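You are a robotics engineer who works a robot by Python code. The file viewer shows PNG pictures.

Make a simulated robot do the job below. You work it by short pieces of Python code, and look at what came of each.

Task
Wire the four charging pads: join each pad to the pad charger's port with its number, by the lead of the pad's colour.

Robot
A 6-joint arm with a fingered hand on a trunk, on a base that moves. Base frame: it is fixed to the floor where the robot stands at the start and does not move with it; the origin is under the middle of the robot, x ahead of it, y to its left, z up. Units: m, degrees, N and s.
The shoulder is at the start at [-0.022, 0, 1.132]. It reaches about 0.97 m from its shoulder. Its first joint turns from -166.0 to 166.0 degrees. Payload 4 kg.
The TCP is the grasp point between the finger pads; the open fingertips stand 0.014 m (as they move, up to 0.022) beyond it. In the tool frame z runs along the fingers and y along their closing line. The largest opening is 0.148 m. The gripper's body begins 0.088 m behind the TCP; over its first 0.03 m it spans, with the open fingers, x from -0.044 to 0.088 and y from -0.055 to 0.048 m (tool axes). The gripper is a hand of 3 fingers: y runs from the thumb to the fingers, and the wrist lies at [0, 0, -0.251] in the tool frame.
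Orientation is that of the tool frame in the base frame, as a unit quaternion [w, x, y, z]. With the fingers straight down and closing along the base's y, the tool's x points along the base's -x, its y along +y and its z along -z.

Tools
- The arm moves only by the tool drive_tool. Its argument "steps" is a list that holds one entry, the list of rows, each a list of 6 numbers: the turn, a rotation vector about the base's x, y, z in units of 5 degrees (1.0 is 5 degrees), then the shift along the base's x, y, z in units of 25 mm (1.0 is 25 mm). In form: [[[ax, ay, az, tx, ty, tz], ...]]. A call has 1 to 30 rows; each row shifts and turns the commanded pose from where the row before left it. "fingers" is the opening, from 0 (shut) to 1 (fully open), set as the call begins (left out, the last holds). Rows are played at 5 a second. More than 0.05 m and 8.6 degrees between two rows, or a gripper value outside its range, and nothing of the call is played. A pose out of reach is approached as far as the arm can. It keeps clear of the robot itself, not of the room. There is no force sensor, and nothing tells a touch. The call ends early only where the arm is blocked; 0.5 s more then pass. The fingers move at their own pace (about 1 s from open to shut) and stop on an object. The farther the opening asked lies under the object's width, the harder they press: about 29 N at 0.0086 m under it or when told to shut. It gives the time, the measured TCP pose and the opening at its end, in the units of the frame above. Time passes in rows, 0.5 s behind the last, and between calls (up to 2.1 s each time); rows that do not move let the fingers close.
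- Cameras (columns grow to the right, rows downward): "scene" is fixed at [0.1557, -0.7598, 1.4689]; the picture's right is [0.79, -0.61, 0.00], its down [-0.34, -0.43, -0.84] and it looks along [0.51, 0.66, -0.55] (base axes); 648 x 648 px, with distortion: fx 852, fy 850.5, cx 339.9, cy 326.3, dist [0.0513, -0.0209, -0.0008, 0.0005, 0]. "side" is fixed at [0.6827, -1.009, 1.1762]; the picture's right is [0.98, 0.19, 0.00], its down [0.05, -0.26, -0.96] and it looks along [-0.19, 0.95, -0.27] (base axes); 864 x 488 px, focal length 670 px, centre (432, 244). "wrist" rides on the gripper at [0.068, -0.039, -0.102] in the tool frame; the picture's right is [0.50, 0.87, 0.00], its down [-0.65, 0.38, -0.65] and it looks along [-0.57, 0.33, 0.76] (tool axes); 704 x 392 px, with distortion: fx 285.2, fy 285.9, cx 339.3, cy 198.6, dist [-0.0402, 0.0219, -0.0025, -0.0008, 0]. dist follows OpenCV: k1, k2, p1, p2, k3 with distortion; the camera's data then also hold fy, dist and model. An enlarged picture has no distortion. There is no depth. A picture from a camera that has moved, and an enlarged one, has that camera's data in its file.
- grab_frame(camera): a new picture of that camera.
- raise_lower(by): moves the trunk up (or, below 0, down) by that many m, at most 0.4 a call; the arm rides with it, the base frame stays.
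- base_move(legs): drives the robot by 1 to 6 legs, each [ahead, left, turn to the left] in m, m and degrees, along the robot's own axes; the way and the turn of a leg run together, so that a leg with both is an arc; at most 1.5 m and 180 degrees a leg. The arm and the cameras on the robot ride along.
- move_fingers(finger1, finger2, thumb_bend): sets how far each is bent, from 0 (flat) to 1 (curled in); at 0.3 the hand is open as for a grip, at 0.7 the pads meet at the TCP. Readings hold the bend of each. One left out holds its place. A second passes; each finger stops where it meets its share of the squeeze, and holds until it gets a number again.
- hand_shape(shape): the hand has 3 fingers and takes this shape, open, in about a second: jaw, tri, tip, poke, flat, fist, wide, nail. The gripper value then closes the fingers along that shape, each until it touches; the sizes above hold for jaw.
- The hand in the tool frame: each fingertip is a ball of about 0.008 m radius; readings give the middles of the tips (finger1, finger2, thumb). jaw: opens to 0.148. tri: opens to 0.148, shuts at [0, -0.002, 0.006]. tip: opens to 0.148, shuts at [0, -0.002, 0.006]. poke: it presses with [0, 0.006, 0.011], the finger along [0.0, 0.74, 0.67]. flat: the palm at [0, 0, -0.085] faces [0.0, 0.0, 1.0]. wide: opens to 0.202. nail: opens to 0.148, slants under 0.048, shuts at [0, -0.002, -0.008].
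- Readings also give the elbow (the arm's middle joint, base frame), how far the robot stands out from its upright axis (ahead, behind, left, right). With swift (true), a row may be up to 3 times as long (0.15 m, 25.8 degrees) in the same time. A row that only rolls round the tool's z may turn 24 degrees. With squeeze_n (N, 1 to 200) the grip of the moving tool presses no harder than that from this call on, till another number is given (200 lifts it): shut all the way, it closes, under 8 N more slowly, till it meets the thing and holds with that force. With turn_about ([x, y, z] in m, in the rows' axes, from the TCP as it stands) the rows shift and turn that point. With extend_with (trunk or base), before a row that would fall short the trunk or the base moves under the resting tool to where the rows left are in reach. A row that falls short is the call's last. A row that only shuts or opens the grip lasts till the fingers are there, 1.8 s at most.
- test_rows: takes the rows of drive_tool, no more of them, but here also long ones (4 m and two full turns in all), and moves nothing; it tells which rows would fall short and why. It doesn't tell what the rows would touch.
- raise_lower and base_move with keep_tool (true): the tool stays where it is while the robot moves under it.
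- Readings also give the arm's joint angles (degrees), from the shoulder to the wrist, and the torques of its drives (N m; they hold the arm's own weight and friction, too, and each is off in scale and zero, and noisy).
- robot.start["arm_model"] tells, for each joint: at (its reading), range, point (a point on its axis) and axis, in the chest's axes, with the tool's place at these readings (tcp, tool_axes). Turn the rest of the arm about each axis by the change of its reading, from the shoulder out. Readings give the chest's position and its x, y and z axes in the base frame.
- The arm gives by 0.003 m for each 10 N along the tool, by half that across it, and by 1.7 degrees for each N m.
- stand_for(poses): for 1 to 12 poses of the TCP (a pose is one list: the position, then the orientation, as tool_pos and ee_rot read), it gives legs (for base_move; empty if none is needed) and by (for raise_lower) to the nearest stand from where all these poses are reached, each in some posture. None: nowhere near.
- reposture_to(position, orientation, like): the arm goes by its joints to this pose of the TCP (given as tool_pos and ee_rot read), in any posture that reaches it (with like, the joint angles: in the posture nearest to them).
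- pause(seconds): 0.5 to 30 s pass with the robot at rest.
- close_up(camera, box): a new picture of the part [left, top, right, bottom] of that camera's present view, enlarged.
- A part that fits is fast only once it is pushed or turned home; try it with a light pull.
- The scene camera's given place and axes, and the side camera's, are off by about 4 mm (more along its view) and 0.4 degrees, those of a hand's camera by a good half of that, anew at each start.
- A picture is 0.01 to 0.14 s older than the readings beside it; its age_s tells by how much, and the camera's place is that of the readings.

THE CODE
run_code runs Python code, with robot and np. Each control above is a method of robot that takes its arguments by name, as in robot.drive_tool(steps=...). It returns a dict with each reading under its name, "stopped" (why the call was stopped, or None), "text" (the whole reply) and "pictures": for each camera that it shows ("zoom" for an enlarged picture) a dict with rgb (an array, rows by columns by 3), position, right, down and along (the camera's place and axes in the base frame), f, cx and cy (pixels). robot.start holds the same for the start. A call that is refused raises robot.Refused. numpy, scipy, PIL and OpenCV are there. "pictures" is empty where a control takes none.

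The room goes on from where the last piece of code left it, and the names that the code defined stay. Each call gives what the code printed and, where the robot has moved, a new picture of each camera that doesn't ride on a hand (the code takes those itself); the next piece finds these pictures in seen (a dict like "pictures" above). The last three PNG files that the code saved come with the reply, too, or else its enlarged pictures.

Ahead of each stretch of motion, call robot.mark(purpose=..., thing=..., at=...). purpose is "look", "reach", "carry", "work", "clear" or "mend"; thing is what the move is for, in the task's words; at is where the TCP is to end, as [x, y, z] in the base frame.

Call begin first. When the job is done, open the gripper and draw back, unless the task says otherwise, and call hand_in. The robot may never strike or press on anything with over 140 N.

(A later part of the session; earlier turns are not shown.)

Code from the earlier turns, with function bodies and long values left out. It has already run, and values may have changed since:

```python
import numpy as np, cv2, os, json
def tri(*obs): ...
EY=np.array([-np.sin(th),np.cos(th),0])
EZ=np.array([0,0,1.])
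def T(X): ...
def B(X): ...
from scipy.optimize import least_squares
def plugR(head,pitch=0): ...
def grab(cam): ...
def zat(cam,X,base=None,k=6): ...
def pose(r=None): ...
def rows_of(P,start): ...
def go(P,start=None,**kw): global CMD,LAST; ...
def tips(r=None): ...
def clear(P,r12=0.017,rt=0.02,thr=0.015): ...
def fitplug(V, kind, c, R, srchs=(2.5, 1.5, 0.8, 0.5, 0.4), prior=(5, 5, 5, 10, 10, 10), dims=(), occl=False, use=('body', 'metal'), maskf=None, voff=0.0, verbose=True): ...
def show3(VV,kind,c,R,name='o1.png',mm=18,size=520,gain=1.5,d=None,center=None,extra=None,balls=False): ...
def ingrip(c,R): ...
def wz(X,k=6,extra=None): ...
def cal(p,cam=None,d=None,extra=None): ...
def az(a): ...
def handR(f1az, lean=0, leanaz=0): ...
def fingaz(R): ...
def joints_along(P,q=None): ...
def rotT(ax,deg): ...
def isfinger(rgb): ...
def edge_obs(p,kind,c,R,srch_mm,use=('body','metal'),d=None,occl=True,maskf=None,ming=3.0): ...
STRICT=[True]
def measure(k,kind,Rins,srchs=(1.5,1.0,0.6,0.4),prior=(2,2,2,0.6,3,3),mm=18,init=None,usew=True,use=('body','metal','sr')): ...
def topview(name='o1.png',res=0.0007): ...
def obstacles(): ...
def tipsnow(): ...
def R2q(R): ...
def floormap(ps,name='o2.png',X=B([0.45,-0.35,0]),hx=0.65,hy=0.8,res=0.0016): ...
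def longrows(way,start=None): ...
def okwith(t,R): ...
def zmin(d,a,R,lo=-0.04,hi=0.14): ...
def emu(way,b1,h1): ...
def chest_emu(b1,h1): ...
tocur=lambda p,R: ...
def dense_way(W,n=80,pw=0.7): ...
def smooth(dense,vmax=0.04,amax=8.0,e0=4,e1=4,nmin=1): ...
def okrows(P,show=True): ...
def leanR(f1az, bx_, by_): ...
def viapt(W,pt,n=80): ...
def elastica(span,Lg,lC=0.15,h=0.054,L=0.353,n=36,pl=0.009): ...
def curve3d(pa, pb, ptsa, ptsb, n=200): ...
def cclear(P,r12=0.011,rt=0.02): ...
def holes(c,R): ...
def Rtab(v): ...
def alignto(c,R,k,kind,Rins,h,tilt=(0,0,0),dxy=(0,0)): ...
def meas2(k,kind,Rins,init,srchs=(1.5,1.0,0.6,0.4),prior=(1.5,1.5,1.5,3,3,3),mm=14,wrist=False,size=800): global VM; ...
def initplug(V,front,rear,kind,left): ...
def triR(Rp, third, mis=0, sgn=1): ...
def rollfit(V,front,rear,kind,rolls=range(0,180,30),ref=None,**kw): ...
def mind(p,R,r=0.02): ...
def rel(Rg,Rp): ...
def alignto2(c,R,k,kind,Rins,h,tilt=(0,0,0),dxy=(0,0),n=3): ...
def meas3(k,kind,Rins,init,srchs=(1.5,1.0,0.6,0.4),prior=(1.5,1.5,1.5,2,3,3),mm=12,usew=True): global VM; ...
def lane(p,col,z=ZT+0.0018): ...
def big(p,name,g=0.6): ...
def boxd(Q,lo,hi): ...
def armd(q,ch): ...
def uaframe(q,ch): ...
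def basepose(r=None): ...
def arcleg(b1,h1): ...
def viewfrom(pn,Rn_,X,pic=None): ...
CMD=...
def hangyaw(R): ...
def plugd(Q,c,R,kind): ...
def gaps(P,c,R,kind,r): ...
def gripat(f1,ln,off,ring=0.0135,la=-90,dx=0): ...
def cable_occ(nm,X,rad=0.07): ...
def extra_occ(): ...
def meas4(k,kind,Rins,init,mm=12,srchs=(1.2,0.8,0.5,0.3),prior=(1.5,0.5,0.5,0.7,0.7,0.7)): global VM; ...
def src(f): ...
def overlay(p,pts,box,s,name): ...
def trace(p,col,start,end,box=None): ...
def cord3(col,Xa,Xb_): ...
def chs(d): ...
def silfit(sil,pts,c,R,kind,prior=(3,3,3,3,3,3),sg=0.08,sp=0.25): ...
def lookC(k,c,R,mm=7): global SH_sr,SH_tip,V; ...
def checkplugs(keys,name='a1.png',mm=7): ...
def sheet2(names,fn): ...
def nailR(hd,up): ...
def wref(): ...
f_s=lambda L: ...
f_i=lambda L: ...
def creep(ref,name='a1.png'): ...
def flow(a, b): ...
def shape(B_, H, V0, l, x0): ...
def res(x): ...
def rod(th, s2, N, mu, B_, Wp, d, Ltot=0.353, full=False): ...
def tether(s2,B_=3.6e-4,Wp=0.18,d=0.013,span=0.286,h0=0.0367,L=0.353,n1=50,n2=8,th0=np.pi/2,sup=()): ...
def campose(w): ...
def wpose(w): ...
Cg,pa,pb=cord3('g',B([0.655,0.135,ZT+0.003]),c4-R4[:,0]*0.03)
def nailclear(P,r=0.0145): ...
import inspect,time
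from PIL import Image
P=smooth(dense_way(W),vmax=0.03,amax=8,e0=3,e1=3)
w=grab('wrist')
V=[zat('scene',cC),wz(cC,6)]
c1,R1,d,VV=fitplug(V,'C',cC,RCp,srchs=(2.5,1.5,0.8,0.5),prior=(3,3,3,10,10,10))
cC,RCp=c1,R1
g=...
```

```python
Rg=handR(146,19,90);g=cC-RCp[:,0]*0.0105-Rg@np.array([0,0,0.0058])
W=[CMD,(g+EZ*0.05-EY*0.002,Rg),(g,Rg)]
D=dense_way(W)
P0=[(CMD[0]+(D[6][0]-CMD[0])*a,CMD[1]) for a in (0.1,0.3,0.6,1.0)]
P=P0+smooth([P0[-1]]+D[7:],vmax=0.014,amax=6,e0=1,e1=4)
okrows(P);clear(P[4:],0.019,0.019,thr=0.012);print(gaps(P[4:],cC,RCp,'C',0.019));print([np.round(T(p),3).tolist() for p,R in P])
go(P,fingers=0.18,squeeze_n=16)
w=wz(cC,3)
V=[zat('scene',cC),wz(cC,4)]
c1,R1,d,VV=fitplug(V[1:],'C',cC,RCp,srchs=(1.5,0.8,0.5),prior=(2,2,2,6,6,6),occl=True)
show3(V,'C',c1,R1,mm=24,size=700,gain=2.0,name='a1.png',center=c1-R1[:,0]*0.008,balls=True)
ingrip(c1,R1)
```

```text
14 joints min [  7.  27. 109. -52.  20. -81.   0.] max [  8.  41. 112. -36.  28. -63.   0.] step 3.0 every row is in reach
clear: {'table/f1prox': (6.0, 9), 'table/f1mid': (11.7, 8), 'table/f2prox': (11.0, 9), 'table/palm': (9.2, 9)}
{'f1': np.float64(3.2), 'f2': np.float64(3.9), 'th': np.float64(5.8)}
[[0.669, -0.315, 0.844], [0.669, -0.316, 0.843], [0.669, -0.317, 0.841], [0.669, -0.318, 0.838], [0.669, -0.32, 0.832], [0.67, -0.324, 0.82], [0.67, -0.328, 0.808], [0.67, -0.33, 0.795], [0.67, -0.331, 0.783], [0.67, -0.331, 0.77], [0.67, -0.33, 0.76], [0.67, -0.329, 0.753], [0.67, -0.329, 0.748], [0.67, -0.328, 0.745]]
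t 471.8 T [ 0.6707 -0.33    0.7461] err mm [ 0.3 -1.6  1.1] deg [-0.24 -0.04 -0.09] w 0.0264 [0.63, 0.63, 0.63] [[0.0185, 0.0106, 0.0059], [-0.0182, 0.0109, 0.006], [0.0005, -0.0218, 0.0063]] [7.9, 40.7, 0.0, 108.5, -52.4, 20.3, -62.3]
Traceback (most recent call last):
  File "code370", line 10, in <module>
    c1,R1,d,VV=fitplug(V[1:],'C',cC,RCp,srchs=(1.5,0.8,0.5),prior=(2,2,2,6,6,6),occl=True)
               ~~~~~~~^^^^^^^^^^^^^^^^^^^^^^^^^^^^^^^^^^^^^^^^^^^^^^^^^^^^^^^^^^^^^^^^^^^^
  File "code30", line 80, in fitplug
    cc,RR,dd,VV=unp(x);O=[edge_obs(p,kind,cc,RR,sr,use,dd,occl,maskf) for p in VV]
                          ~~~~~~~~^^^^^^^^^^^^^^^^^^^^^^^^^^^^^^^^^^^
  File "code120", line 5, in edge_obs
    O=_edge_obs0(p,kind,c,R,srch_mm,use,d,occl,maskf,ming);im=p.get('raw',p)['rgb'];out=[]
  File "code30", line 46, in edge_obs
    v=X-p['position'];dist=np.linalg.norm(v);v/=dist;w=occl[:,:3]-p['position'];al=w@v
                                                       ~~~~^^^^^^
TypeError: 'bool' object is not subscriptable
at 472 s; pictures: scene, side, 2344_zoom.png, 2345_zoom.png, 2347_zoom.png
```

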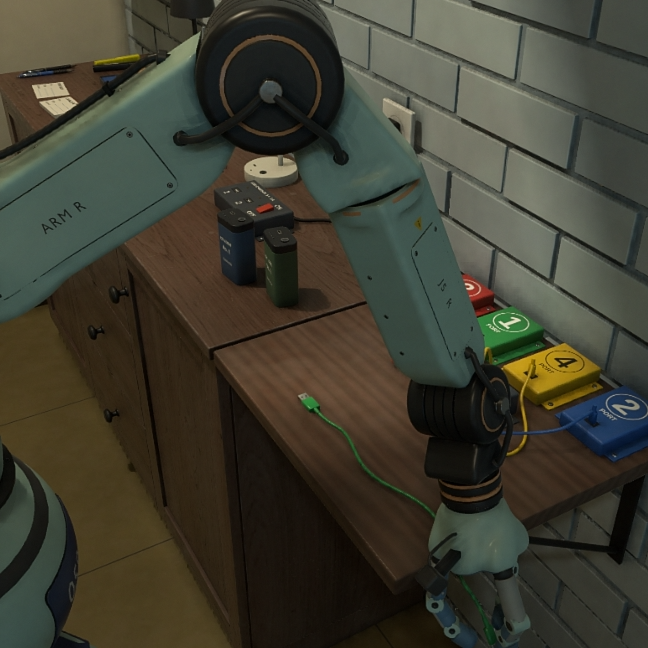

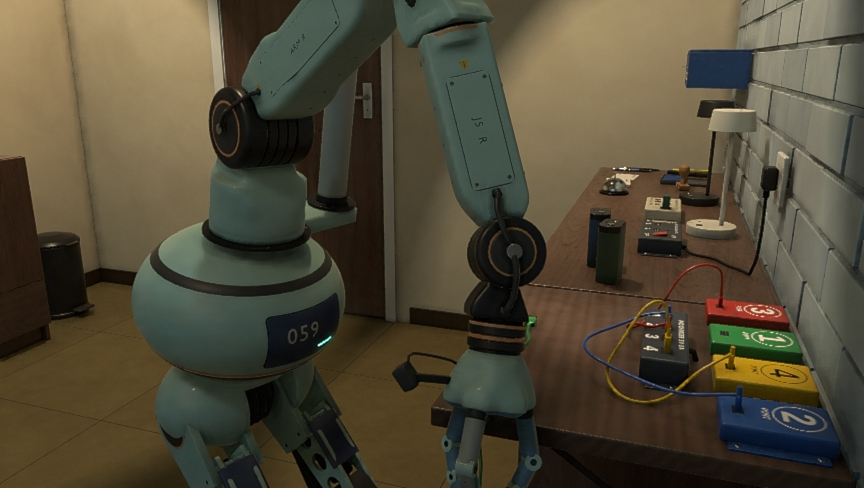

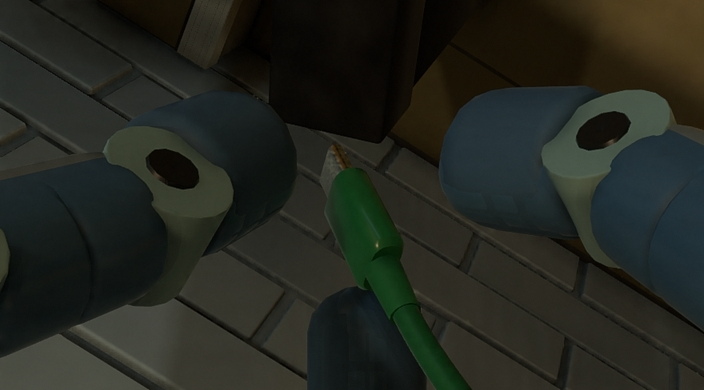

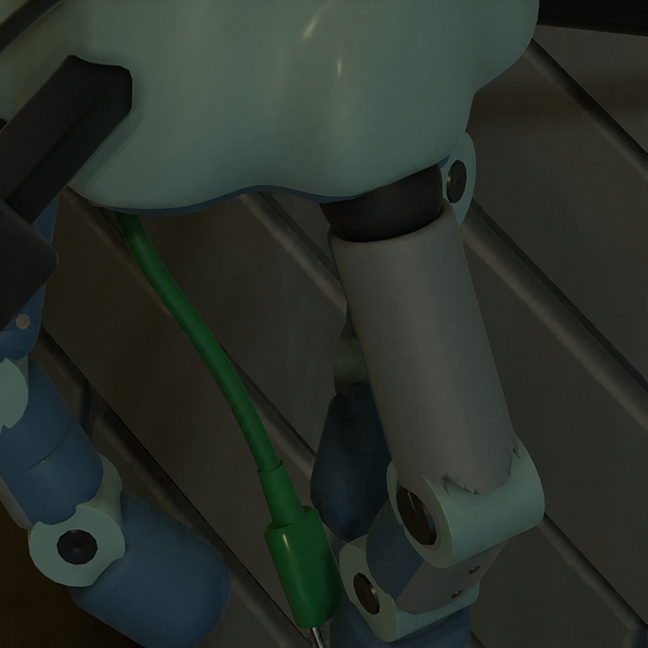

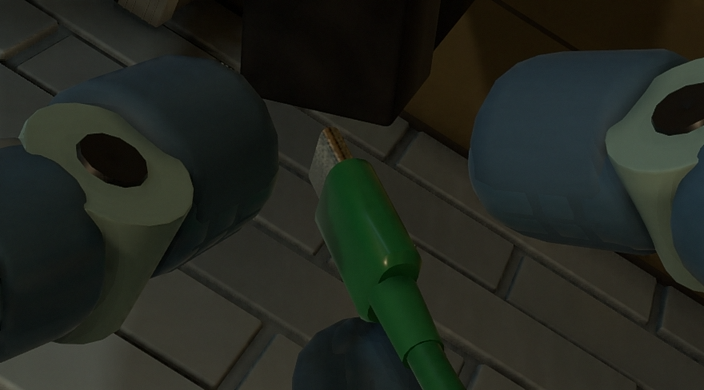

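```python
c1,R1,d,VV=fitplug(V,'C',cC,RCp,srchs=(2.0,1.2,0.8,0.5),prior=(2,2,2,6,6,6),voff=1.0)
show3(VV,'C',c1,R1,mm=24,size=700,gain=2.6,name='a1.png',center=c1-R1[:,0]*0.008,balls=True)
ingrip(c1,R1)
c2,R2,d,VV=fitplug(V[1:],'C',cC,RCp,srchs=(2.0,1.2,0.8,0.5),prior=(2,2,2,6,6,6))
ingrip(c2,R2)
pw,Rw=wpose(V[1]);print('plug ring pt in tool',np.round((c2-R2[:,0]*0.0105-pw)@Rw*1000,1),np.round((c1-R1[:,0]*0.0105-pose()[0])@Rw*1000,1))
```

```text
fit [ 0.6688 -0.339   0.7352] fwd [ 0.023 -0.655 -0.755] left [ 0.966  0.208 -0.152] n [115, 116] sd [0.18 0.31 0.41 0.49 0.25 0.33] {} voff [0.61 0.24]
balls in plug frame (fwd,left,up) mm [[-13.4, -11.7, -16.5], [-11.6, 23.1, -5.0], [-0.2, -4.8, 17.5]] tool z in plug [ 0.929  0.075 -0.363] tool x [-0.049 -0.946 -0.32 ]
fit [ 0.6694 -0.3384  0.7339] fwd [ 0.002 -0.667 -0.745] left [ 0.975  0.167 -0.147] n [114] sd [0.44 0.37 0.27 0.71 0.31 0.55] {} voff []
balls in plug frame (fwd,left,up) mm [[-13.9, -13.4, -14.8], [-12.8, 21.8, -4.6], [-0.6, -5.0, 18.8]] tool z in plug [ 0.923  0.083 -0.375] tool x [-0.029 -0.958 -0.286]
plug ring pt in tool [ 0.7 -0.1  2.5] [ 2.  -1.2  3.5]
at 472 s; pictures: a1.png
```

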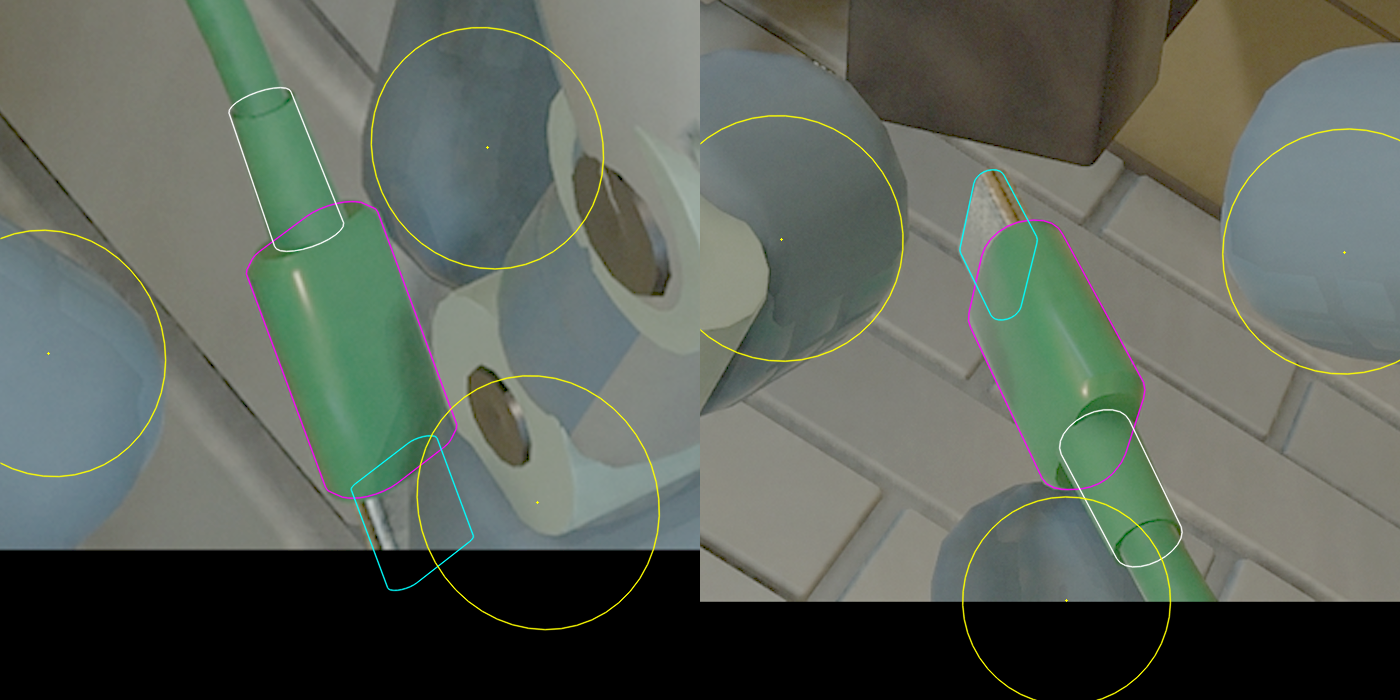

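```python
p1=CMD[0]+CMD[1]@np.array([0.001,-0.0004,-0.0025])
go([(p1,CMD[1])]*4,fingers=0,squeeze_n=16)
V=[zat('scene',cC),wz(cC,4)]
show3(V,None,c1,R1,mm=24,size=700,gain=2.6,name='a1.png',center=c1-R1[:,0]*0.008,balls=True)
print(tipsnow())
```

```text
t 473.1 T [ 0.6691 -0.3297  0.7477] err mm [-0.2 -1.9  0.2] deg [-0.24 -0.04 -0.09] w 0.0048 [0.69, 0.69, 0.69] [[0.008, 0.0049, 0.0063], [-0.01, 0.0061, 0.0066], [-0.0001, -0.0119, 0.0063]] [7.9, 40.4, 0.0, 108.8, -52.3, 20.3, -62.4]
[[ 0.61  -0.418  0.741]
 [ 0.624 -0.42   0.742]
 [ 0.613 -0.432  0.745]]
at 474 s; pictures: scene, side, a1.png
```

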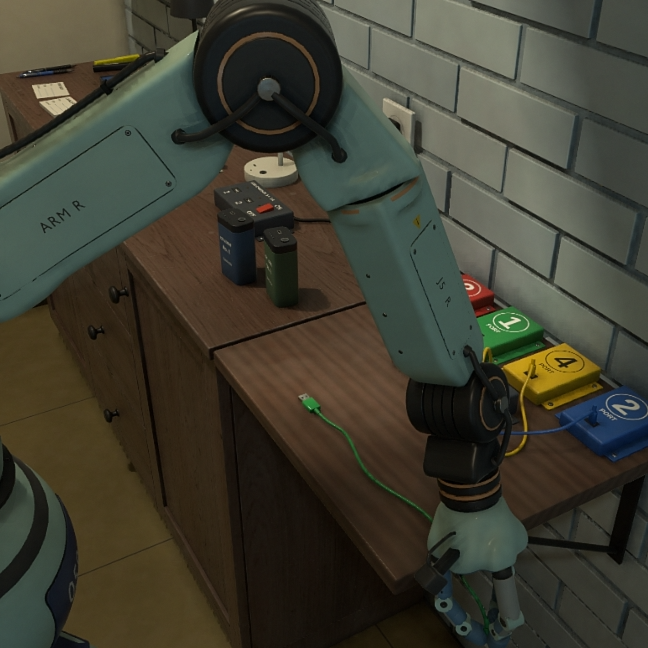

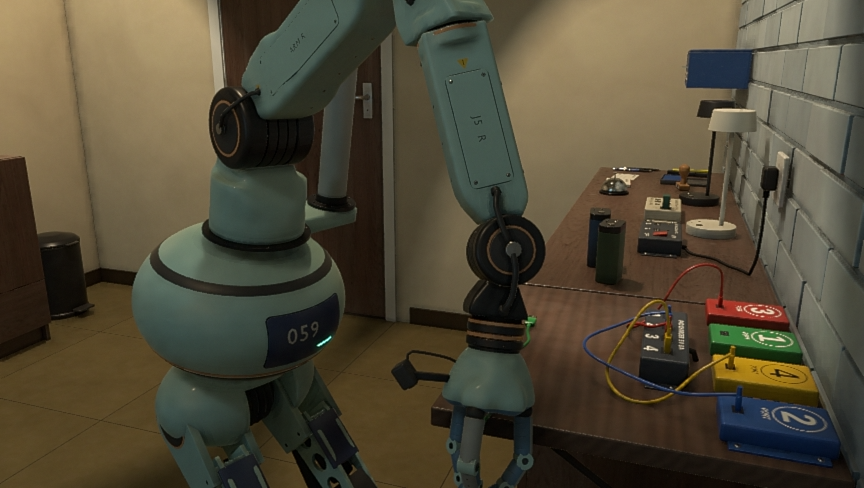

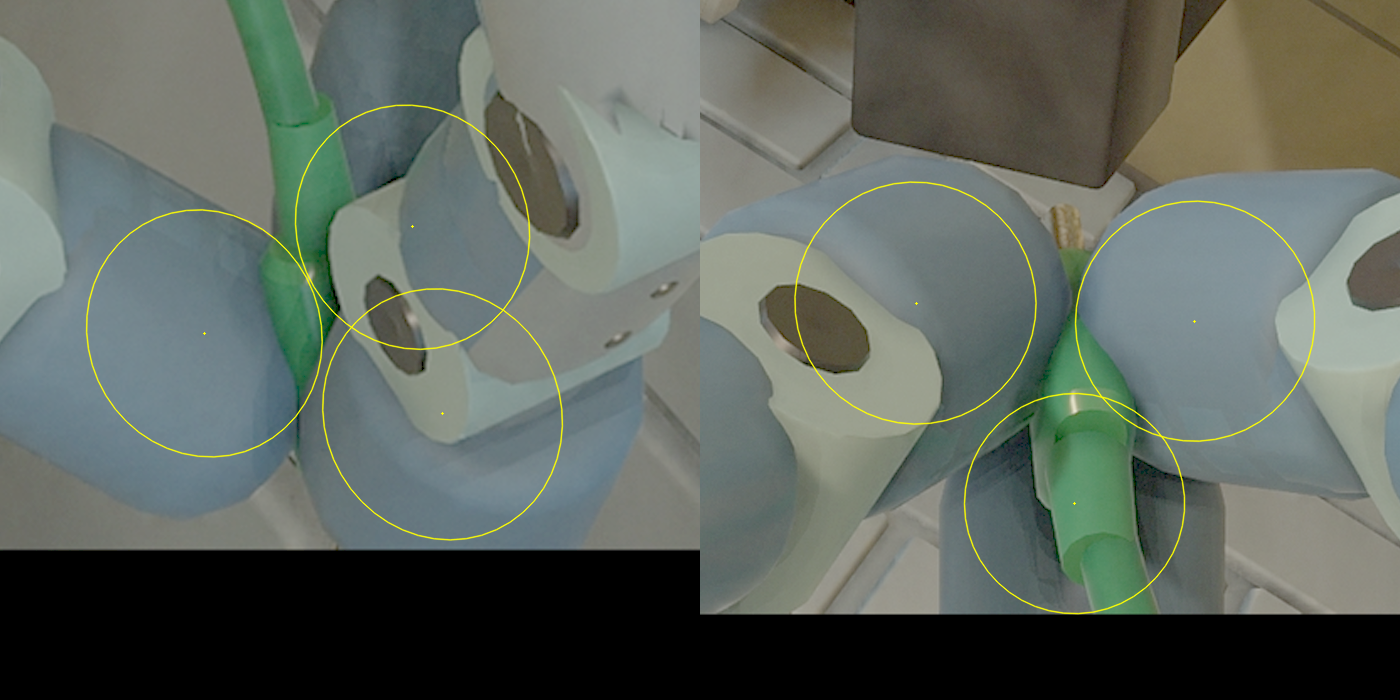

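```python
R0=CMD[1]
W=[CMD,(B([0.669,-0.328,0.83]),R0),(B([0.663,-0.255,0.97]),handR(147,20,88)),(B([0.655,-0.20,1.13]),handR(148,20,88))]
P=smooth(dense_way(W),vmax=0.028,amax=6,e0=4,e1=4)
okrows(P);clear(P,0.010,0.012,thr=0.012)
print(joints_along(P).round())
```

```text
19 joints min [ -9.  -3. 103. -51.  21. -89.   0.] max [  8.  39. 114. -23.  69. -64.   0.] step 4.0 every row is in reach
clear: {'table/f1prox': (7.9, 0)}
[[  8.  39. 109. -51.  21. -64.   0.]
 [  8.  38. 109. -48.  21. -67.   0.]
 [  8.  36. 110. -45.  22. -70.   0.]
 [  8.  33. 110. -41.  24. -75.   0.]
 [  8.  29. 111. -37.  26. -79.   0.]
 [  7.  26. 112. -35.  29. -81.   0.]
 [  6.  22. 113. -33.  32. -82.   0.]
 [  4.  19. 113. -32.  35. -83.   0.]
 [  2.  16. 114. -31.  38. -83.   0.]
 [  0.  13. 114. -29.  41. -83.   0.]
 [ -1.  10. 114. -28.  45. -84.   0.]
 [ -3.   7. 113. -27.  49. -85.   0.]
 [ -4.   5. 112. -26.  53. -86.   0.]
 [ -6.   2. 110. -25.  57. -87.   0.]
 [ -7.   0. 108. -24.  61. -88.   0.]
 [ -8.  -1. 106. -24.  64. -88.   0.]
 [ -8.  -2. 105. -23.  67. -89.   0.]
 [ -9.  -3. 104. -23.  68. -89.   0.]
 [ -9.  -3. 103. -23.  69. -89.   0.]]
at 474 s; pictures: scene, side
```

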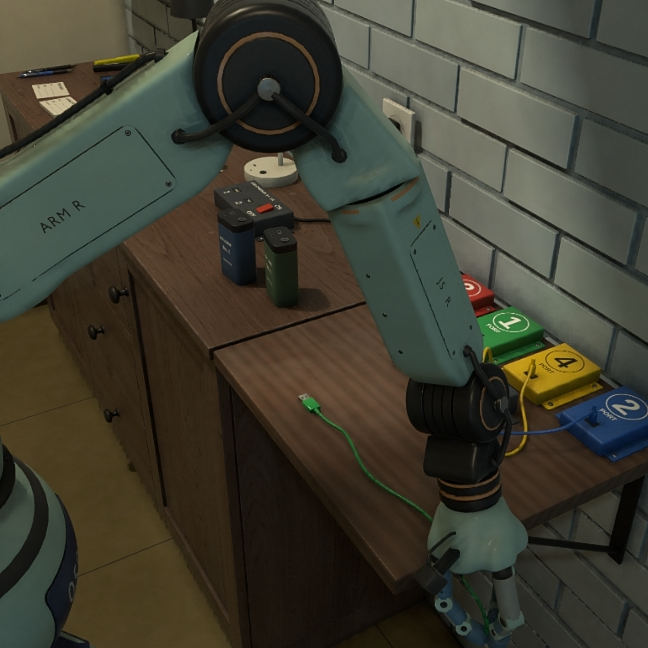

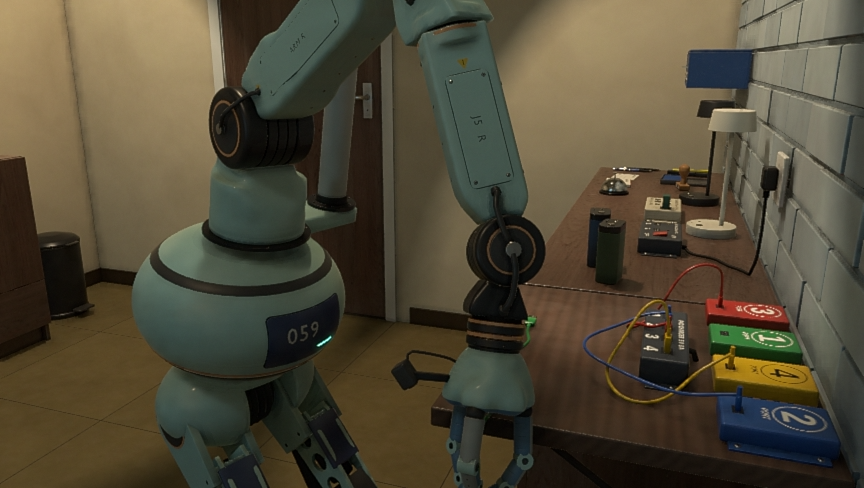

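```python
robot.mark(purpose='carry',thing='green lead',at=[float(x) for x in P[-1][0]])
go(P)
w=grab('wrist');Image.fromarray(w['rgb']).resize((1056,588),Image.LANCZOS).save('wrist.png')
```

```text
t 478.2 T [ 0.6543 -0.2016  1.1305] err mm [-0.7 -1.6  0.5] deg [-0.02  0.26 -0.16] w 0.0054 [0.7, 0.71, 0.68] [[0.007, 0.0044, 0.0052], [-0.008, 0.0039, 0.0041], [-0.0001, -0.009, 0.0046]] [-8.6, -2.7, 0.0, 102.9, -22.8, 69.4, -89.6]
at 478 s; pictures: scene, side, wrist.png
```

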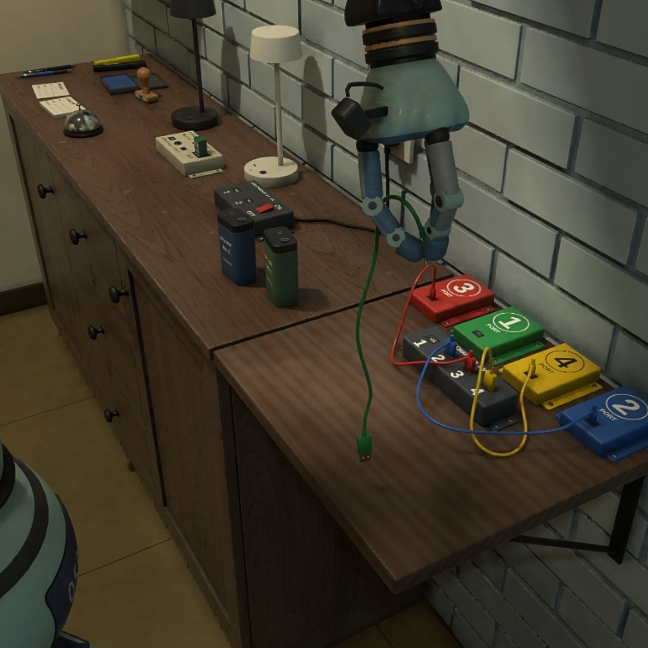

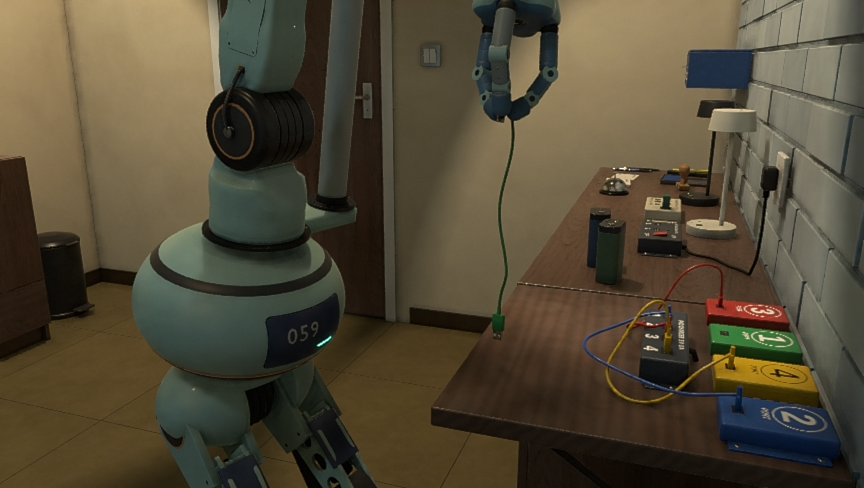

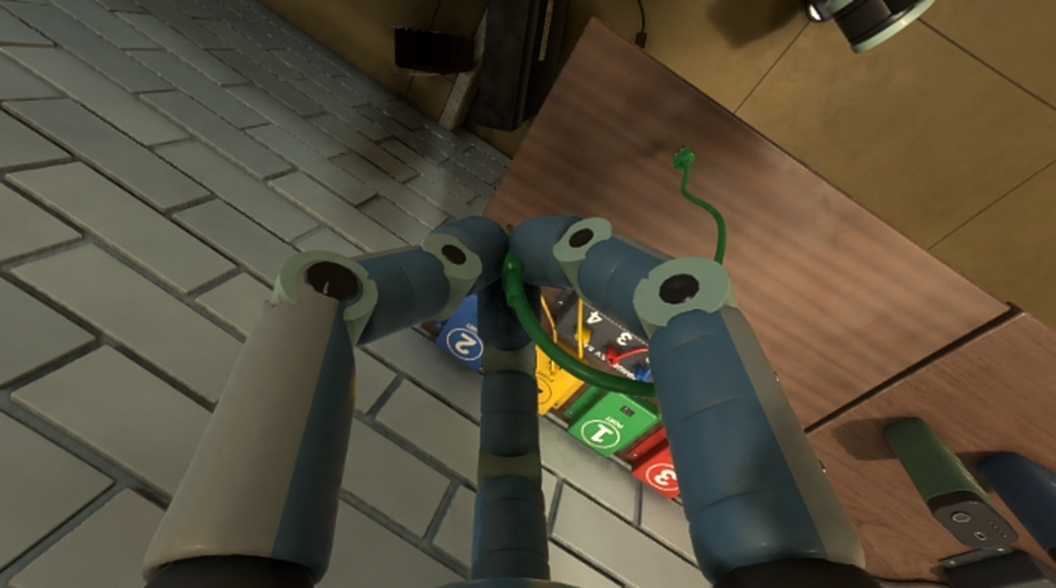

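```python
sc=cal(seen['scene'],'scene');si=cal(seen['side'],'side')
print(src(tri));print(src(initplug));print(src(holes))
XA=tri([(sc,365,448),(si,498,327)]) if False else None
```

```text
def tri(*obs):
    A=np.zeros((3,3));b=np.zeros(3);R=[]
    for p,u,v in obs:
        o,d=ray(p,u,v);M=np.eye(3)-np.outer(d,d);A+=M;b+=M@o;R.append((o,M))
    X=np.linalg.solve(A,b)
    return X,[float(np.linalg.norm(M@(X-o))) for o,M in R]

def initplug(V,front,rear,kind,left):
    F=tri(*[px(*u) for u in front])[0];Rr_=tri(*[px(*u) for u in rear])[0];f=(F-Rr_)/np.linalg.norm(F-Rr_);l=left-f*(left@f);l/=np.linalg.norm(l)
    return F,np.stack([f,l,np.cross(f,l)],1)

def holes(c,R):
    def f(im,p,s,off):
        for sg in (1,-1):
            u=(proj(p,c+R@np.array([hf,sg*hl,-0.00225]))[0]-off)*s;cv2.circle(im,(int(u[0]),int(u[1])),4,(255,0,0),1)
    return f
at 478 s; pictures: none, as the robot has not moved
```

```python
XA,e=tri((sc,365,453),(si,498,331));print(T(XA),e)
V=[zat('scene',XA),zat('side',XA)]
RA0=plugR(-100,88)
cA,RA,d,VV=fitplug(V,'A',XA,RA0,srchs=(4,2.5,1.5,0.8,0.5),prior=(6,6,6,25,10,10))
show3(V,'A',cA,RA,mm=26,size=700,gain=2.2,name='a1.png',center=cA-RA[:,0]*0.008)
print('hang yaw of top',hangyaw(RA))
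Cg,pa,pb=cord3('green',cA-RA[:,0]*0.03,tri((sc,378,232),(si,513,128))[0])
print(T(Cg[::max(1,len(Cg)//12)]))
```

```text
[ 0.6384 -0.1383  0.8459] [0.0003639711543751579, 0.0003639711543751017]
fit [ 0.6398 -0.1247  0.8448] fwd [ 0.005 -0.029 -1.   ] left [ 0.979  0.206 -0.001] n [134, 161] sd [0.04 0.01 0.03 0.28 0.16 0.08] {} voff [ 0. -0.]
hang yaw of top -78.10488640984366
Traceback (most recent call last):
  File "code376", line 7, in <module>
    Cg,pa,pb=cord3('green',cA-RA[:,0]*0.03,tri((sc,378,232),(si,513,128))[0])
             ~~~~~^^^^^^^^^^^^^^^^^^^^^^^^^^^^^^^^^^^^^^^^^^^^^^^^^^^^^^^^^^^
  File "code308", line 23, in cord3
    pa=trace(seen['scene'],col,np.ravel(proj(sc,Xa)),np.ravel(proj(sc,Xb_)));pb=trace(seen['side'],col,np.ravel(proj(si,Xa)),np.ravel(proj(si,Xb_)))
  File "code308", line 11, in trace
    s={'b':(b_-r_)/(b_+r_+20),'g':(g_-np.maximum(r_,b_))/(g_+20),'r':(r_-g_)/(r_+g_+20)-0.2,'y':(np.minimum(r_,g_)-b_)/(g_+b_+20)-0.2}[col]
      ~~~~~~~~~~~~~~~~~~~~~~~~~~~~~~~~~~~~~~~~~~~~~~~~~~~~~~~~~~~~~~~~~~~~~~~~~~~~~~~~~~~~~~~~~~~~~~~~~~~~~~~~~~~~~~~~~~~~~~~~~~~~~~~~^^^^^
KeyError: 'green'
at 480 s; pictures: a1.png
```

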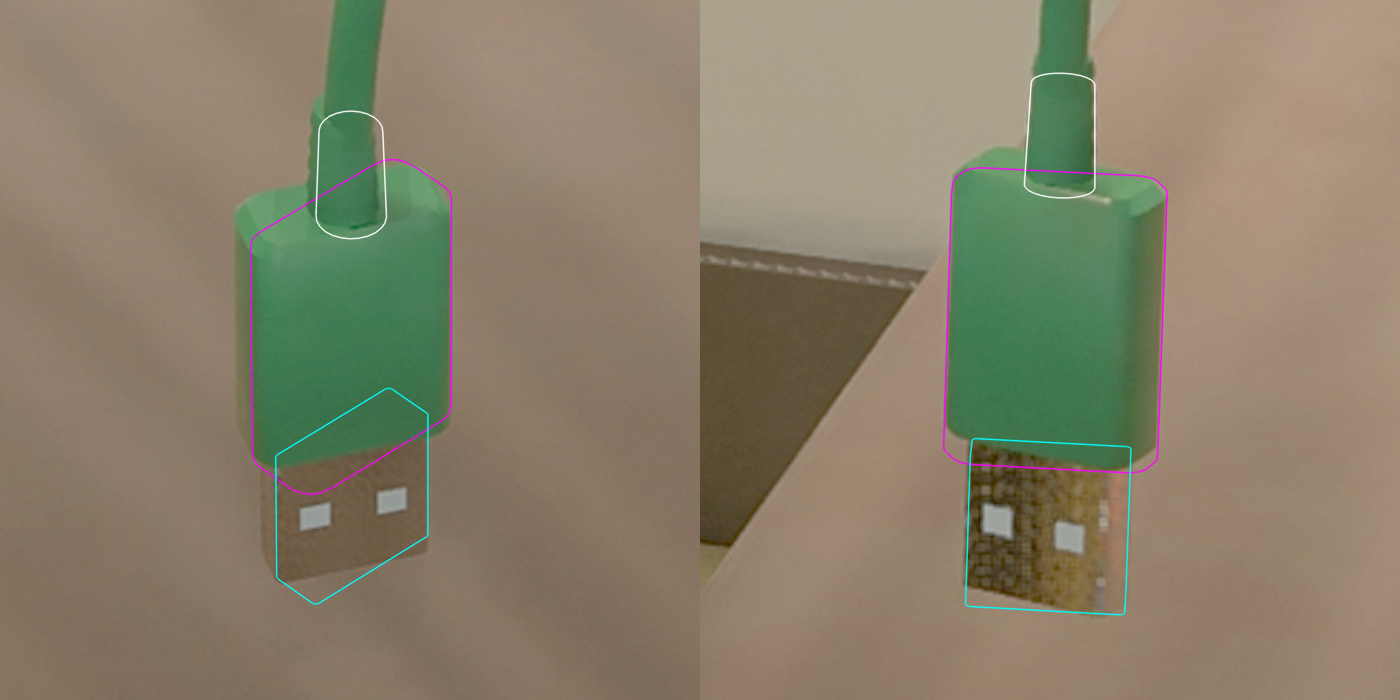

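```python
V=[zat('scene',cA),zat('side',cA)]
cA,RA,d,VV=fitplug(V,'A',cA,plugR(66,90),srchs=(3,2,1.2,0.8,0.5),prior=(6,6,6,25,10,10))
show3(V,'A',cA,RA,mm=26,size=700,gain=2.2,name='a1.png',center=cA-RA[:,0]*0.008)
print('hang yaw of top',hangyaw(RA))
Cg,pa,pb=cord3('g',tri((sc,365,432),(si,498,312))[0],tri((sc,378,232),(si,513,128))[0])
print(T(Cg[::max(1,len(Cg)//12)]))
```

```text
fit [ 0.6396 -0.1239  0.845 ] fwd [ 0.007 -0.043 -0.999] left [-0.963  0.268 -0.018] n [177, 194] sd [0.02 0.01 0.03 0.39 0.11 0.07] {} voff [-0. -0.]
hang yaw of top 74.40243276360803
[[ 0.6383 -0.1362  0.8736]
 [ 0.6395 -0.1347  0.8946]
 [ 0.6445 -0.1345  0.9146]
 [ 0.6443 -0.1328  0.935 ]
 [ 0.6401 -0.131   0.9545]
 [ 0.6356 -0.1285  0.9739]
 [ 0.6328 -0.1268  0.9937]
 [ 0.6333 -0.1262  1.0138]
 [ 0.6366 -0.1269  1.0326]
 [ 0.6412 -0.1281  1.0509]
 [ 0.6453 -0.1298  1.0691]
 [ 0.6474 -0.1326  1.0883]
 [ 0.6499 -0.1298  1.1044]]
at 480 s; pictures: a1.png
```

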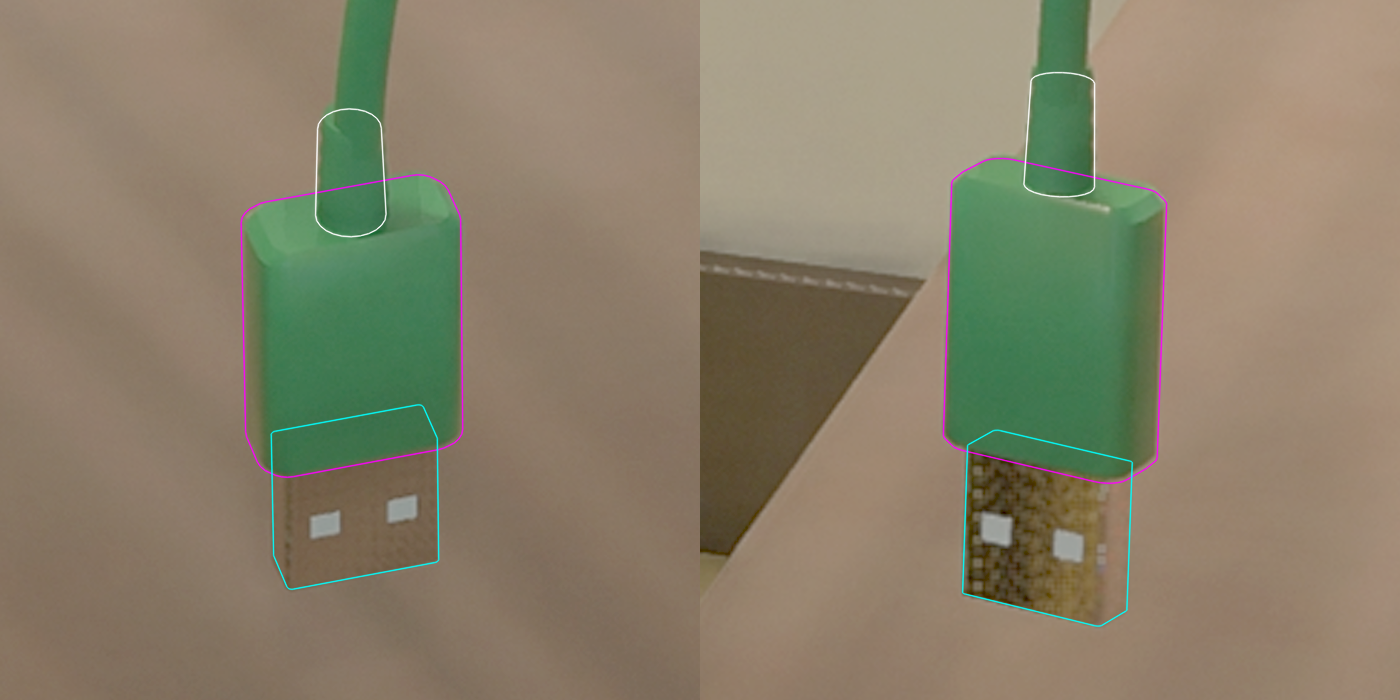

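```python
t0=time.time()
for h0,th,sp in ((0.19,68,(0.09,0.12)),(0.16,62,(0.16,0.18)),(0.12,55,(0.21,0.23)),(0.075,47,(0.25,0.262)),(0.035,40,(0.266,0.274))):
    for s_ in sp:
        print(h0,th,s_,tether(0.065,B_=4.5e-4,span=s_,h0=h0,th0=np.radians(th),n1=30,n2=8))
print(time.time()-t0)
```

```text
0.19 68 0.09 {'s2': 0.065, 'mu': 4.77, 'pitch': 93, 'edge': 98, 'out': np.float64(-0.0055), 'down': np.float64(0.0648), 'h': array([-0., -0.]), 'top': np.float64(0.211)}
0.19 68 0.12 {'s2': 0.065, 'mu': 24.88, 'pitch': 90, 'edge': 90, 'out': np.float64(0.0002), 'down': np.float64(0.065), 'h': array([ 0., -0.]), 'top': np.float64(0.21)}
0.16 62 0.16 {'s2': 0.065, 'mu': 60.1, 'pitch': 88, 'edge': 86, 'out': np.float64(0.0026), 'down': np.float64(0.0649), 'h': array([ 0.134, -0.   ]), 'top': np.float64(0.183)}
0.16 62 0.18 {'s2': 0.065, 'mu': -6.38, 'pitch': 85, 'edge': 78, 'out': np.float64(0.0081), 'down': np.float64(0.0645), 'h': array([ 0.126, -0.   ]), 'top': np.float64(0.181)}
0.12 55 0.21 {'s2': 0.065, 'mu': -9.3, 'pitch': 84, 'edge': 76, 'out': np.float64(0.0093), 'down': np.float64(0.0643), 'h': array([ 0.122, -0.   ]), 'top': np.float64(0.145)}
0.12 55 0.23 {'s2': 0.065, 'mu': -2.5, 'pitch': 80, 'edge': 64, 'out': np.float64(0.017), 'down': np.float64(0.0626), 'h': array([0.106, 0.026]), 'top': np.float64(0.139)}
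0.075 47 0.25 {'s2': 0.065, 'mu': -3.67, 'pitch': 80, 'edge': 64, 'out': np.float64(0.0175), 'down': np.float64(0.0624), 'h': array([0.087, 0.043]), 'top': np.float64(0.098)}
0.075 47 0.262 {'s2': 0.065, 'mu': -1.57, 'pitch': 75, 'edge': 53, 'out': np.float64(0.0244), 'down': np.float64(0.0598), 'h': array([0.07 , 0.035]), 'top': np.float64(0.092)}
0.035 40 0.266 {'s2': 0.065, 'mu': -3.38, 'pitch': 77, 'edge': 58, 'out': np.float64(0.0209), 'down': np.float64(0.0612), 'h': array([0.057, 0.041]), 'top': np.float64(0.059)}
0.035 40 0.274 {'s2': 0.065, 'mu': -1.92, 'pitch': 74, 'edge': 50, 'out': np.float64(0.0263), 'down': np.float64(0.0589), 'h': array([0.044, 0.031]), 'top': np.float64(0.052)}
0.5218110084533691
at 480 s; pictures: none, as the robot has not moved
```

```python
from scipy.integrate import solve_ivp
from scipy.optimize import fsolve,brentq
def freehang(s2,H,B_=4.5e-4,Wp=0.18,d=0.013,Wo=0.08,L=0.353):
    # angle th positive downward along the way out; weights in metres of cord
    def outer(thT):
        f=lambda s,y:[-y[1]/B_,(Wp+s)*np.cos(y[0]),np.cos(y[0]),np.sin(y[0])]
        return solve_ivp(f,(0,s2),[thT,Wp*d*np.cos(thT),0,0],rtol=1e-7,atol=1e-10).y[:,-1]
    def inner(th,M,V,l):
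        f=lambda s,y:[-y[1]/B_,-(V-s)*np.cos(y[0])-H*np.sin(y[0]),-np.sin(y[0])*-1]
        return solve_ivp(f,(0,l),[th,M,0],rtol=1e-7,atol=1e-10).y[:,-1]
    def r(x):
        o=outer(x[0]);i=inner(o[0],o[1],x[1],x[2]);return [i[0],i[1]/B_*0.05,i[2]*30]
    x=fsolve(r,[0.8,0.1,0.17]);o=outer(x[0]);V=Wp+s2+x[1];ph=o[0]
    me=(V*np.sin(ph)-H*np.cos(ph))/(V*np.cos(ph)+H*np.sin(ph));Nf=L-s2+Wo-x[1]
    return dict(me=me,mf=H/Nf,pitch=np.degrees(x[0]),edge=np.degrees(ph),out=o[2],down=o[3],l=x[2])
for B_ in (3.6e-4,5e-4):
  for s2 in (0.02,0.03,0.04,0.05,0.06,0.07):
    H=brentq(lambda H:(lambda f:f['me']-f['mf'])(freehang(s2,H,B_)),0,0.2);f=freehang(s2,H,B_);pr=np.radians(f['pitch'])
    print(B_,s2,{k:round(float(v),3) for k,v in f.items()},'ring out/down',round(f['out']+0.014*np.cos(pr),3),round(f['down']+0.014*np.sin(pr),3))
for B_ in (3.6e-4,5e-4):
  for s2 in (0.06,0.07):
    H=brentq(lambda H:(lambda f:f['me']-f['mf'])(freehang(s2,H,B_,Wp=0.08,Wo=0.18)),0,0.2);f=freehang(s2,H,B_,Wp=0.08,Wo=0.18);pr=np.radians(f['pitch'])
    print('C',B_,s2,{k:round(float(v),3) for k,v in f.items()},'ring out/down',round(f['out']+0.0155*np.cos(pr),3),round(f['down']+0.0155*np.sin(pr),3))
```

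```text
code379:13: RuntimeWarning: The iteration is not making good progress, as measured by the 
 improvement from the last five Jacobian evaluations.
  x=fsolve(r,[0.8,0.1,0.17]);o=outer(x[0]);V=Wp+s2+x[1];ph=o[0]
Traceback (most recent call last):
  File "code379", line 18, in <module>
    H=brentq(lambda H:(lambda f:f['me']-f['mf'])(freehang(s2,H,B_)),0,0.2);f=freehang(s2,H,B_);pr=np.radians(f['pitch'])
ValueError: f(a) and f(b) must have different signs
at 480 s; pictures: none, as the robot has not moved
```

```python
def freehang2(s2,B_=4.5e-4,Wp=0.18,d=0.013,Wo=0.08,L=0.353,x0=None):
    def outer(thT):
        f=lambda s,y:[-y[1]/B_,(Wp+s)*np.cos(y[0]),np.cos(y[0]),np.sin(y[0])]
        return solve_ivp(f,(0,s2),[thT,Wp*d*np.cos(thT),0,0],rtol=1e-8,atol=1e-11).y[:,-1]
    def inner(th,M,V,l,H):
        f=lambda s,y:[-y[1]/B_,-(V-s)*np.cos(y[0])-H*np.sin(y[0]),np.sin(y[0])]
        return solve_ivp(f,(0,l),[th,M,0],rtol=1e-8,atol=1e-11).y[:,-1]
    def ev(x):
        o=outer(x[0]);i=inner(o[0],o[1],x[1],x[2],x[3]);V=Wp+s2+x[1];ph=o[0];H=x[3]
        me=(V*np.sin(ph)-H*np.cos(ph))/(V*np.cos(ph)+H*np.sin(ph));mf=H/(L-s2+Wo-x[1])
        return [i[0],i[1]/B_*0.05,i[2]*30,me-mf],dict(mu=me,pitch=np.degrees(x[0]),edge=np.degrees(ph),out=o[2],down=o[3],l=x[2],H=H)
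    s=least_squares(lambda x:ev(x)[0],x0 if x0 is not None else [0.6,0.11,0.15,0.06],bounds=([0,0,0.08,0],[1.6,0.4,0.3,0.5]),diff_step=1e-4);return ev(s.x)[1],s.x,s.cost
for B_ in (3.6e-4,5e-4):
  x=None
  for s2 in (0.015,0.02,0.03,0.04,0.05,0.06,0.07):
    f,x,cst=freehang2(s2,B_,x0=x);pr=np.radians(f['pitch'])
    print(B_,s2,{k:round(float(v),3) for k,v in f.items()},'ring out/down',round(f['out']+0.014*np.cos(pr),3),round(f['down']+0.014*np.sin(pr),3),cst<1e-8)
for B_ in (3.6e-4,5e-4):
  for s2 in (0.06,0.07):
    f,x,cst=freehang2(s2,B_,Wp=0.08,Wo=0.18);pr=np.radians(f['pitch'])
    print('C',B_,s2,{k:round(float(v),3) for k,v in f.items()},'ring out/down',round(f['out']+0.0155*np.cos(pr),3),round(f['down']+0.0155*np.sin(pr),3),cst<1e-8)
```

```text
0.00036 0.015 {'mu': 0.142, 'pitch': 24.719, 'edge': 16.585, 'out': 0.014, 'down': 0.005, 'l': 0.136, 'H': 0.045} ring out/down 0.027 0.011 True
0.00036 0.02 {'mu': 0.177, 'pitch': 31.395, 'edge': 19.814, 'out': 0.018, 'down': 0.009, 'l': 0.144, 'H': 0.054} ring out/down 0.03 0.016 True
0.00036 0.03 {'mu': 0.239, 'pitch': 43.64, 'edge': 25.025, 'out': 0.024, 'down': 0.018, 'l': 0.156, 'H': 0.068} ring out/down 0.034 0.027 True
0.00036 0.04 {'mu': 0.289, 'pitch': 53.838, 'edge': 28.697, 'out': 0.028, 'down': 0.028, 'l': 0.163, 'H': 0.077} ring out/down 0.037 0.039 True
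0.00036 0.05 {'mu': 0.329, 'pitch': 62.009, 'edge': 31.243, 'out': 0.031, 'down': 0.038, 'l': 0.168, 'H': 0.083} ring out/down 0.038 0.051 True
0.00036 0.06 {'mu': 0.363, 'pitch': 68.448, 'edge': 33.047, 'out': 0.033, 'down': 0.049, 'l': 0.171, 'H': 0.087} ring out/down 0.038 0.062 True
0.00036 0.07 {'mu': 0.391, 'pitch': 73.482, 'edge': 34.381, 'out': 0.034, 'down': 0.06, 'l': 0.174, 'H': 0.089} ring out/down 0.038 0.073 True
0.0005 0.015 {'mu': 0.11, 'pitch': 18.894, 'edge': 12.811, 'out': 0.014, 'down': 0.004, 'l': 0.139, 'H': 0.034} ring out/down 0.028 0.009 True
0.0005 0.02 {'mu': 0.141, 'pitch': 24.586, 'edge': 15.753, 'out': 0.019, 'down': 0.007, 'l': 0.149, 'H': 0.042} ring out/down 0.031 0.013 True
0.0005 0.03 {'mu': 0.203, 'pitch': 35.802, 'edge': 20.998, 'out': 0.026, 'down': 0.015, 'l': 0.164, 'H': 0.056} ring out/down 0.037 0.023 True
0.0005 0.04 {'mu': 0.257, 'pitch': 45.895, 'edge': 25.118, 'out': 0.031, 'down': 0.024, 'l': 0.174, 'H': 0.067} ring out/down 0.041 0.034 True
0.0005 0.05 {'mu': 0.303, 'pitch': 54.471, 'edge': 28.195, 'out': 0.035, 'down': 0.035, 'l': 0.181, 'H': 0.074} ring out/down 0.043 0.046 True
0.0005 0.06 {'mu': 0.342, 'pitch': 61.559, 'edge': 30.474, 'out': 0.038, 'down': 0.046, 'l': 0.186, 'H': 0.079} ring out/down 0.044 0.058 True
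0.0005 0.07 {'mu': 0.376, 'pitch': 67.337, 'edge': 32.189, 'out': 0.039, 'down': 0.057, 'l': 0.189, 'H': 0.081} ring out/down 0.045 0.07 True
C 0.00036 0.06 {'mu': 0.161, 'pitch': 49.182, 'edge': 21.935, 'out': 0.046, 'down': 0.038, 'l': 0.149, 'H': 0.058} ring out/down 0.056 0.05 True
C 0.00036 0.07 {'mu': 0.189, 'pitch': 56.551, 'edge': 24.37, 'out': 0.048, 'down': 0.049, 'l': 0.154, 'H': 0.065} ring out/down 0.057 0.062 True
C 0.0005 0.06 {'mu': 0.138, 'pitch': 40.637, 'edge': 18.527, 'out': 0.05, 'down': 0.032, 'l': 0.157, 'H': 0.049} ring out/down 0.062 0.042 True
C 0.0005 0.07 {'mu': 0.168, 'pitch': 48.112, 'edge': 21.216, 'out': 0.054, 'down': 0.044, 'l': 0.165, 'H': 0.057} ring out/down 0.064 0.055 True
at 480 s; pictures: none, as the robot has not moved
```

```python
D=[]
for s in np.linspace(0,1,60):
    f1=148-178*s
    pos=np.array([0.655,-0.20,1.13])*(1-s)+np.array([0.68,-0.224,1.125])*s+np.array([-0.022,0,0.008])*np.sin(np.pi*s)
    D.append((B(pos),handR(f1,20,f1-60)))
Rl=handR(-30,20,-90)
D+= [(B([0.68,-0.224+0.004*s,1.125-0.145*s]),Rl) for s in np.linspace(0,1,20)[1:]]
P=smooth([CMD]+D[1:],vmax=0.022,amax=7.5,e0=4,e1=4)
J=joints_along(P);print(len(P));print(J[::3].round())
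print([np.round(T(p),3).tolist() for p,R in P[-14:]])
```

```text
35
[[ -9.  -3. 103. -23.  70. -88.   0.]
 [ -9.  -0.  99. -22.  75. -76.   0.]
 [ -7.   4.  94. -19.  83. -59.   0.]
 [ -4.   8.  88. -14.  89. -42.   0.]
 [  0.  11.  84.  -8.  94. -25.   0.]
 [  4.  13.  81.  -2.  97.  -8.   0.]
 [  8.  14.  79.   5.  97.  10.   0.]
 [ 12.  14.  80.  11.  94.  28.   0.]
 [ 15.  12.  83.  17.  89.  46.   0.]
 [ 15.  13.  89.  19.  81.  52.   0.]
 [ 15.  16.  96.  20.  72.  49.   0.]
 [ 14.  18.  99.  21.  66.  47.   0.]]
[[0.664, -0.22, 1.13], [0.668, -0.221, 1.129], [0.671, -0.222, 1.128], [0.675, -0.223, 1.127], [0.679, -0.224, 1.125], [0.68, -0.224, 1.109], [0.68, -0.223, 1.088], [0.68, -0.222, 1.066], [0.68, -0.222, 1.045], [0.68, -0.221, 1.023], [0.68, -0.221, 1.006], [0.68, -0.22, 0.993], [0.68, -0.22, 0.984], [0.68, -0.22, 0.98]]
at 480 s; pictures: none, as the robot has not moved
```

```python
def ramp(n,e0,e1):
    i=np.arange(n);w=np.minimum(1,np.minimum((i+1)/(e0+1),(n-i)/(e1+1)));return np.cumsum(w)/w.sum()
sr=np.r_[ramp(27,4,5),np.ones(8)];sd=np.r_[np.zeros(22),ramp(13,5,4)]
P=[]
for s,t in zip(sr,sd):
    f1=148-178*s
    pos=np.array([0.655,-0.20,1.13])*(1-s)+np.array([0.68,-0.226,1.13])*s+np.array([-0.022,0,0.008])*np.sin(np.pi*s)+np.array([0,0.005*t*t,-0.15*t])
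    P.append((B(pos),handR(f1,20,f1-60)))
print([np.round(T(p+az(148-178*s-50)*0.075-EZ*0.297),3).tolist() for (p,R),s in zip(P,sr)][10:])
print(np.abs(np.array(rows_of(P,CMD))).max(0), max(np.linalg.norm(r[:3])*5 for r in rows_of(P,CMD)))
okrows(P)
robot.mark(purpose='carry',thing='green lead',at=[float(x) for x in P[-1][0]])
go(P)
```

```text
[[0.711, -0.177, 0.841], [0.715, -0.187, 0.841], [0.719, -0.198, 0.841], [0.721, -0.21, 0.841], [0.723, -0.221, 0.841], [0.723, -0.233, 0.84], [0.723, -0.244, 0.84], [0.721, -0.254, 0.839], [0.719, -0.264, 0.839], [0.716, -0.273, 0.838], [0.712, -0.281, 0.837], [0.707, -0.288, 0.836], [0.703, -0.293, 0.832], [0.699, -0.296, 0.825], [0.696, -0.298, 0.816], [0.694, -0.299, 0.804], [0.693, -0.299, 0.789], [0.693, -0.299, 0.771], [0.693, -0.298, 0.754], [0.693, -0.298, 0.736], [0.693, -0.297, 0.718], [0.693, -0.296, 0.704], [0.693, -0.296, 0.694], [0.693, -0.295, 0.687], [0.693, -0.295, 0.683]]
[0.     0.     1.5822 0.1483 0.0682 0.7059] 7.91111111111114
35 joints min [ -9.  -3.  79. -23.  66. -88.   0.] max [ 15.  19. 103.  21.  98.  51.   0.] step 6.0 every row is in reach
t 488.4 T [ 0.6797 -0.2227  0.9791] err mm [-0.3 -1.7 -0.9] deg [-0.13 -0.28  0.52] w 0.0053 [0.7, 0.71, 0.68] [[0.007, 0.0044, 0.0052], [-0.0077, 0.0042, 0.0035], [0.0, -0.0088, 0.0053]] [14.5, 18.8, 0.0, 98.5, 20.9, 66.1, 46.3]
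at 488 s; pictures: scene, side
```

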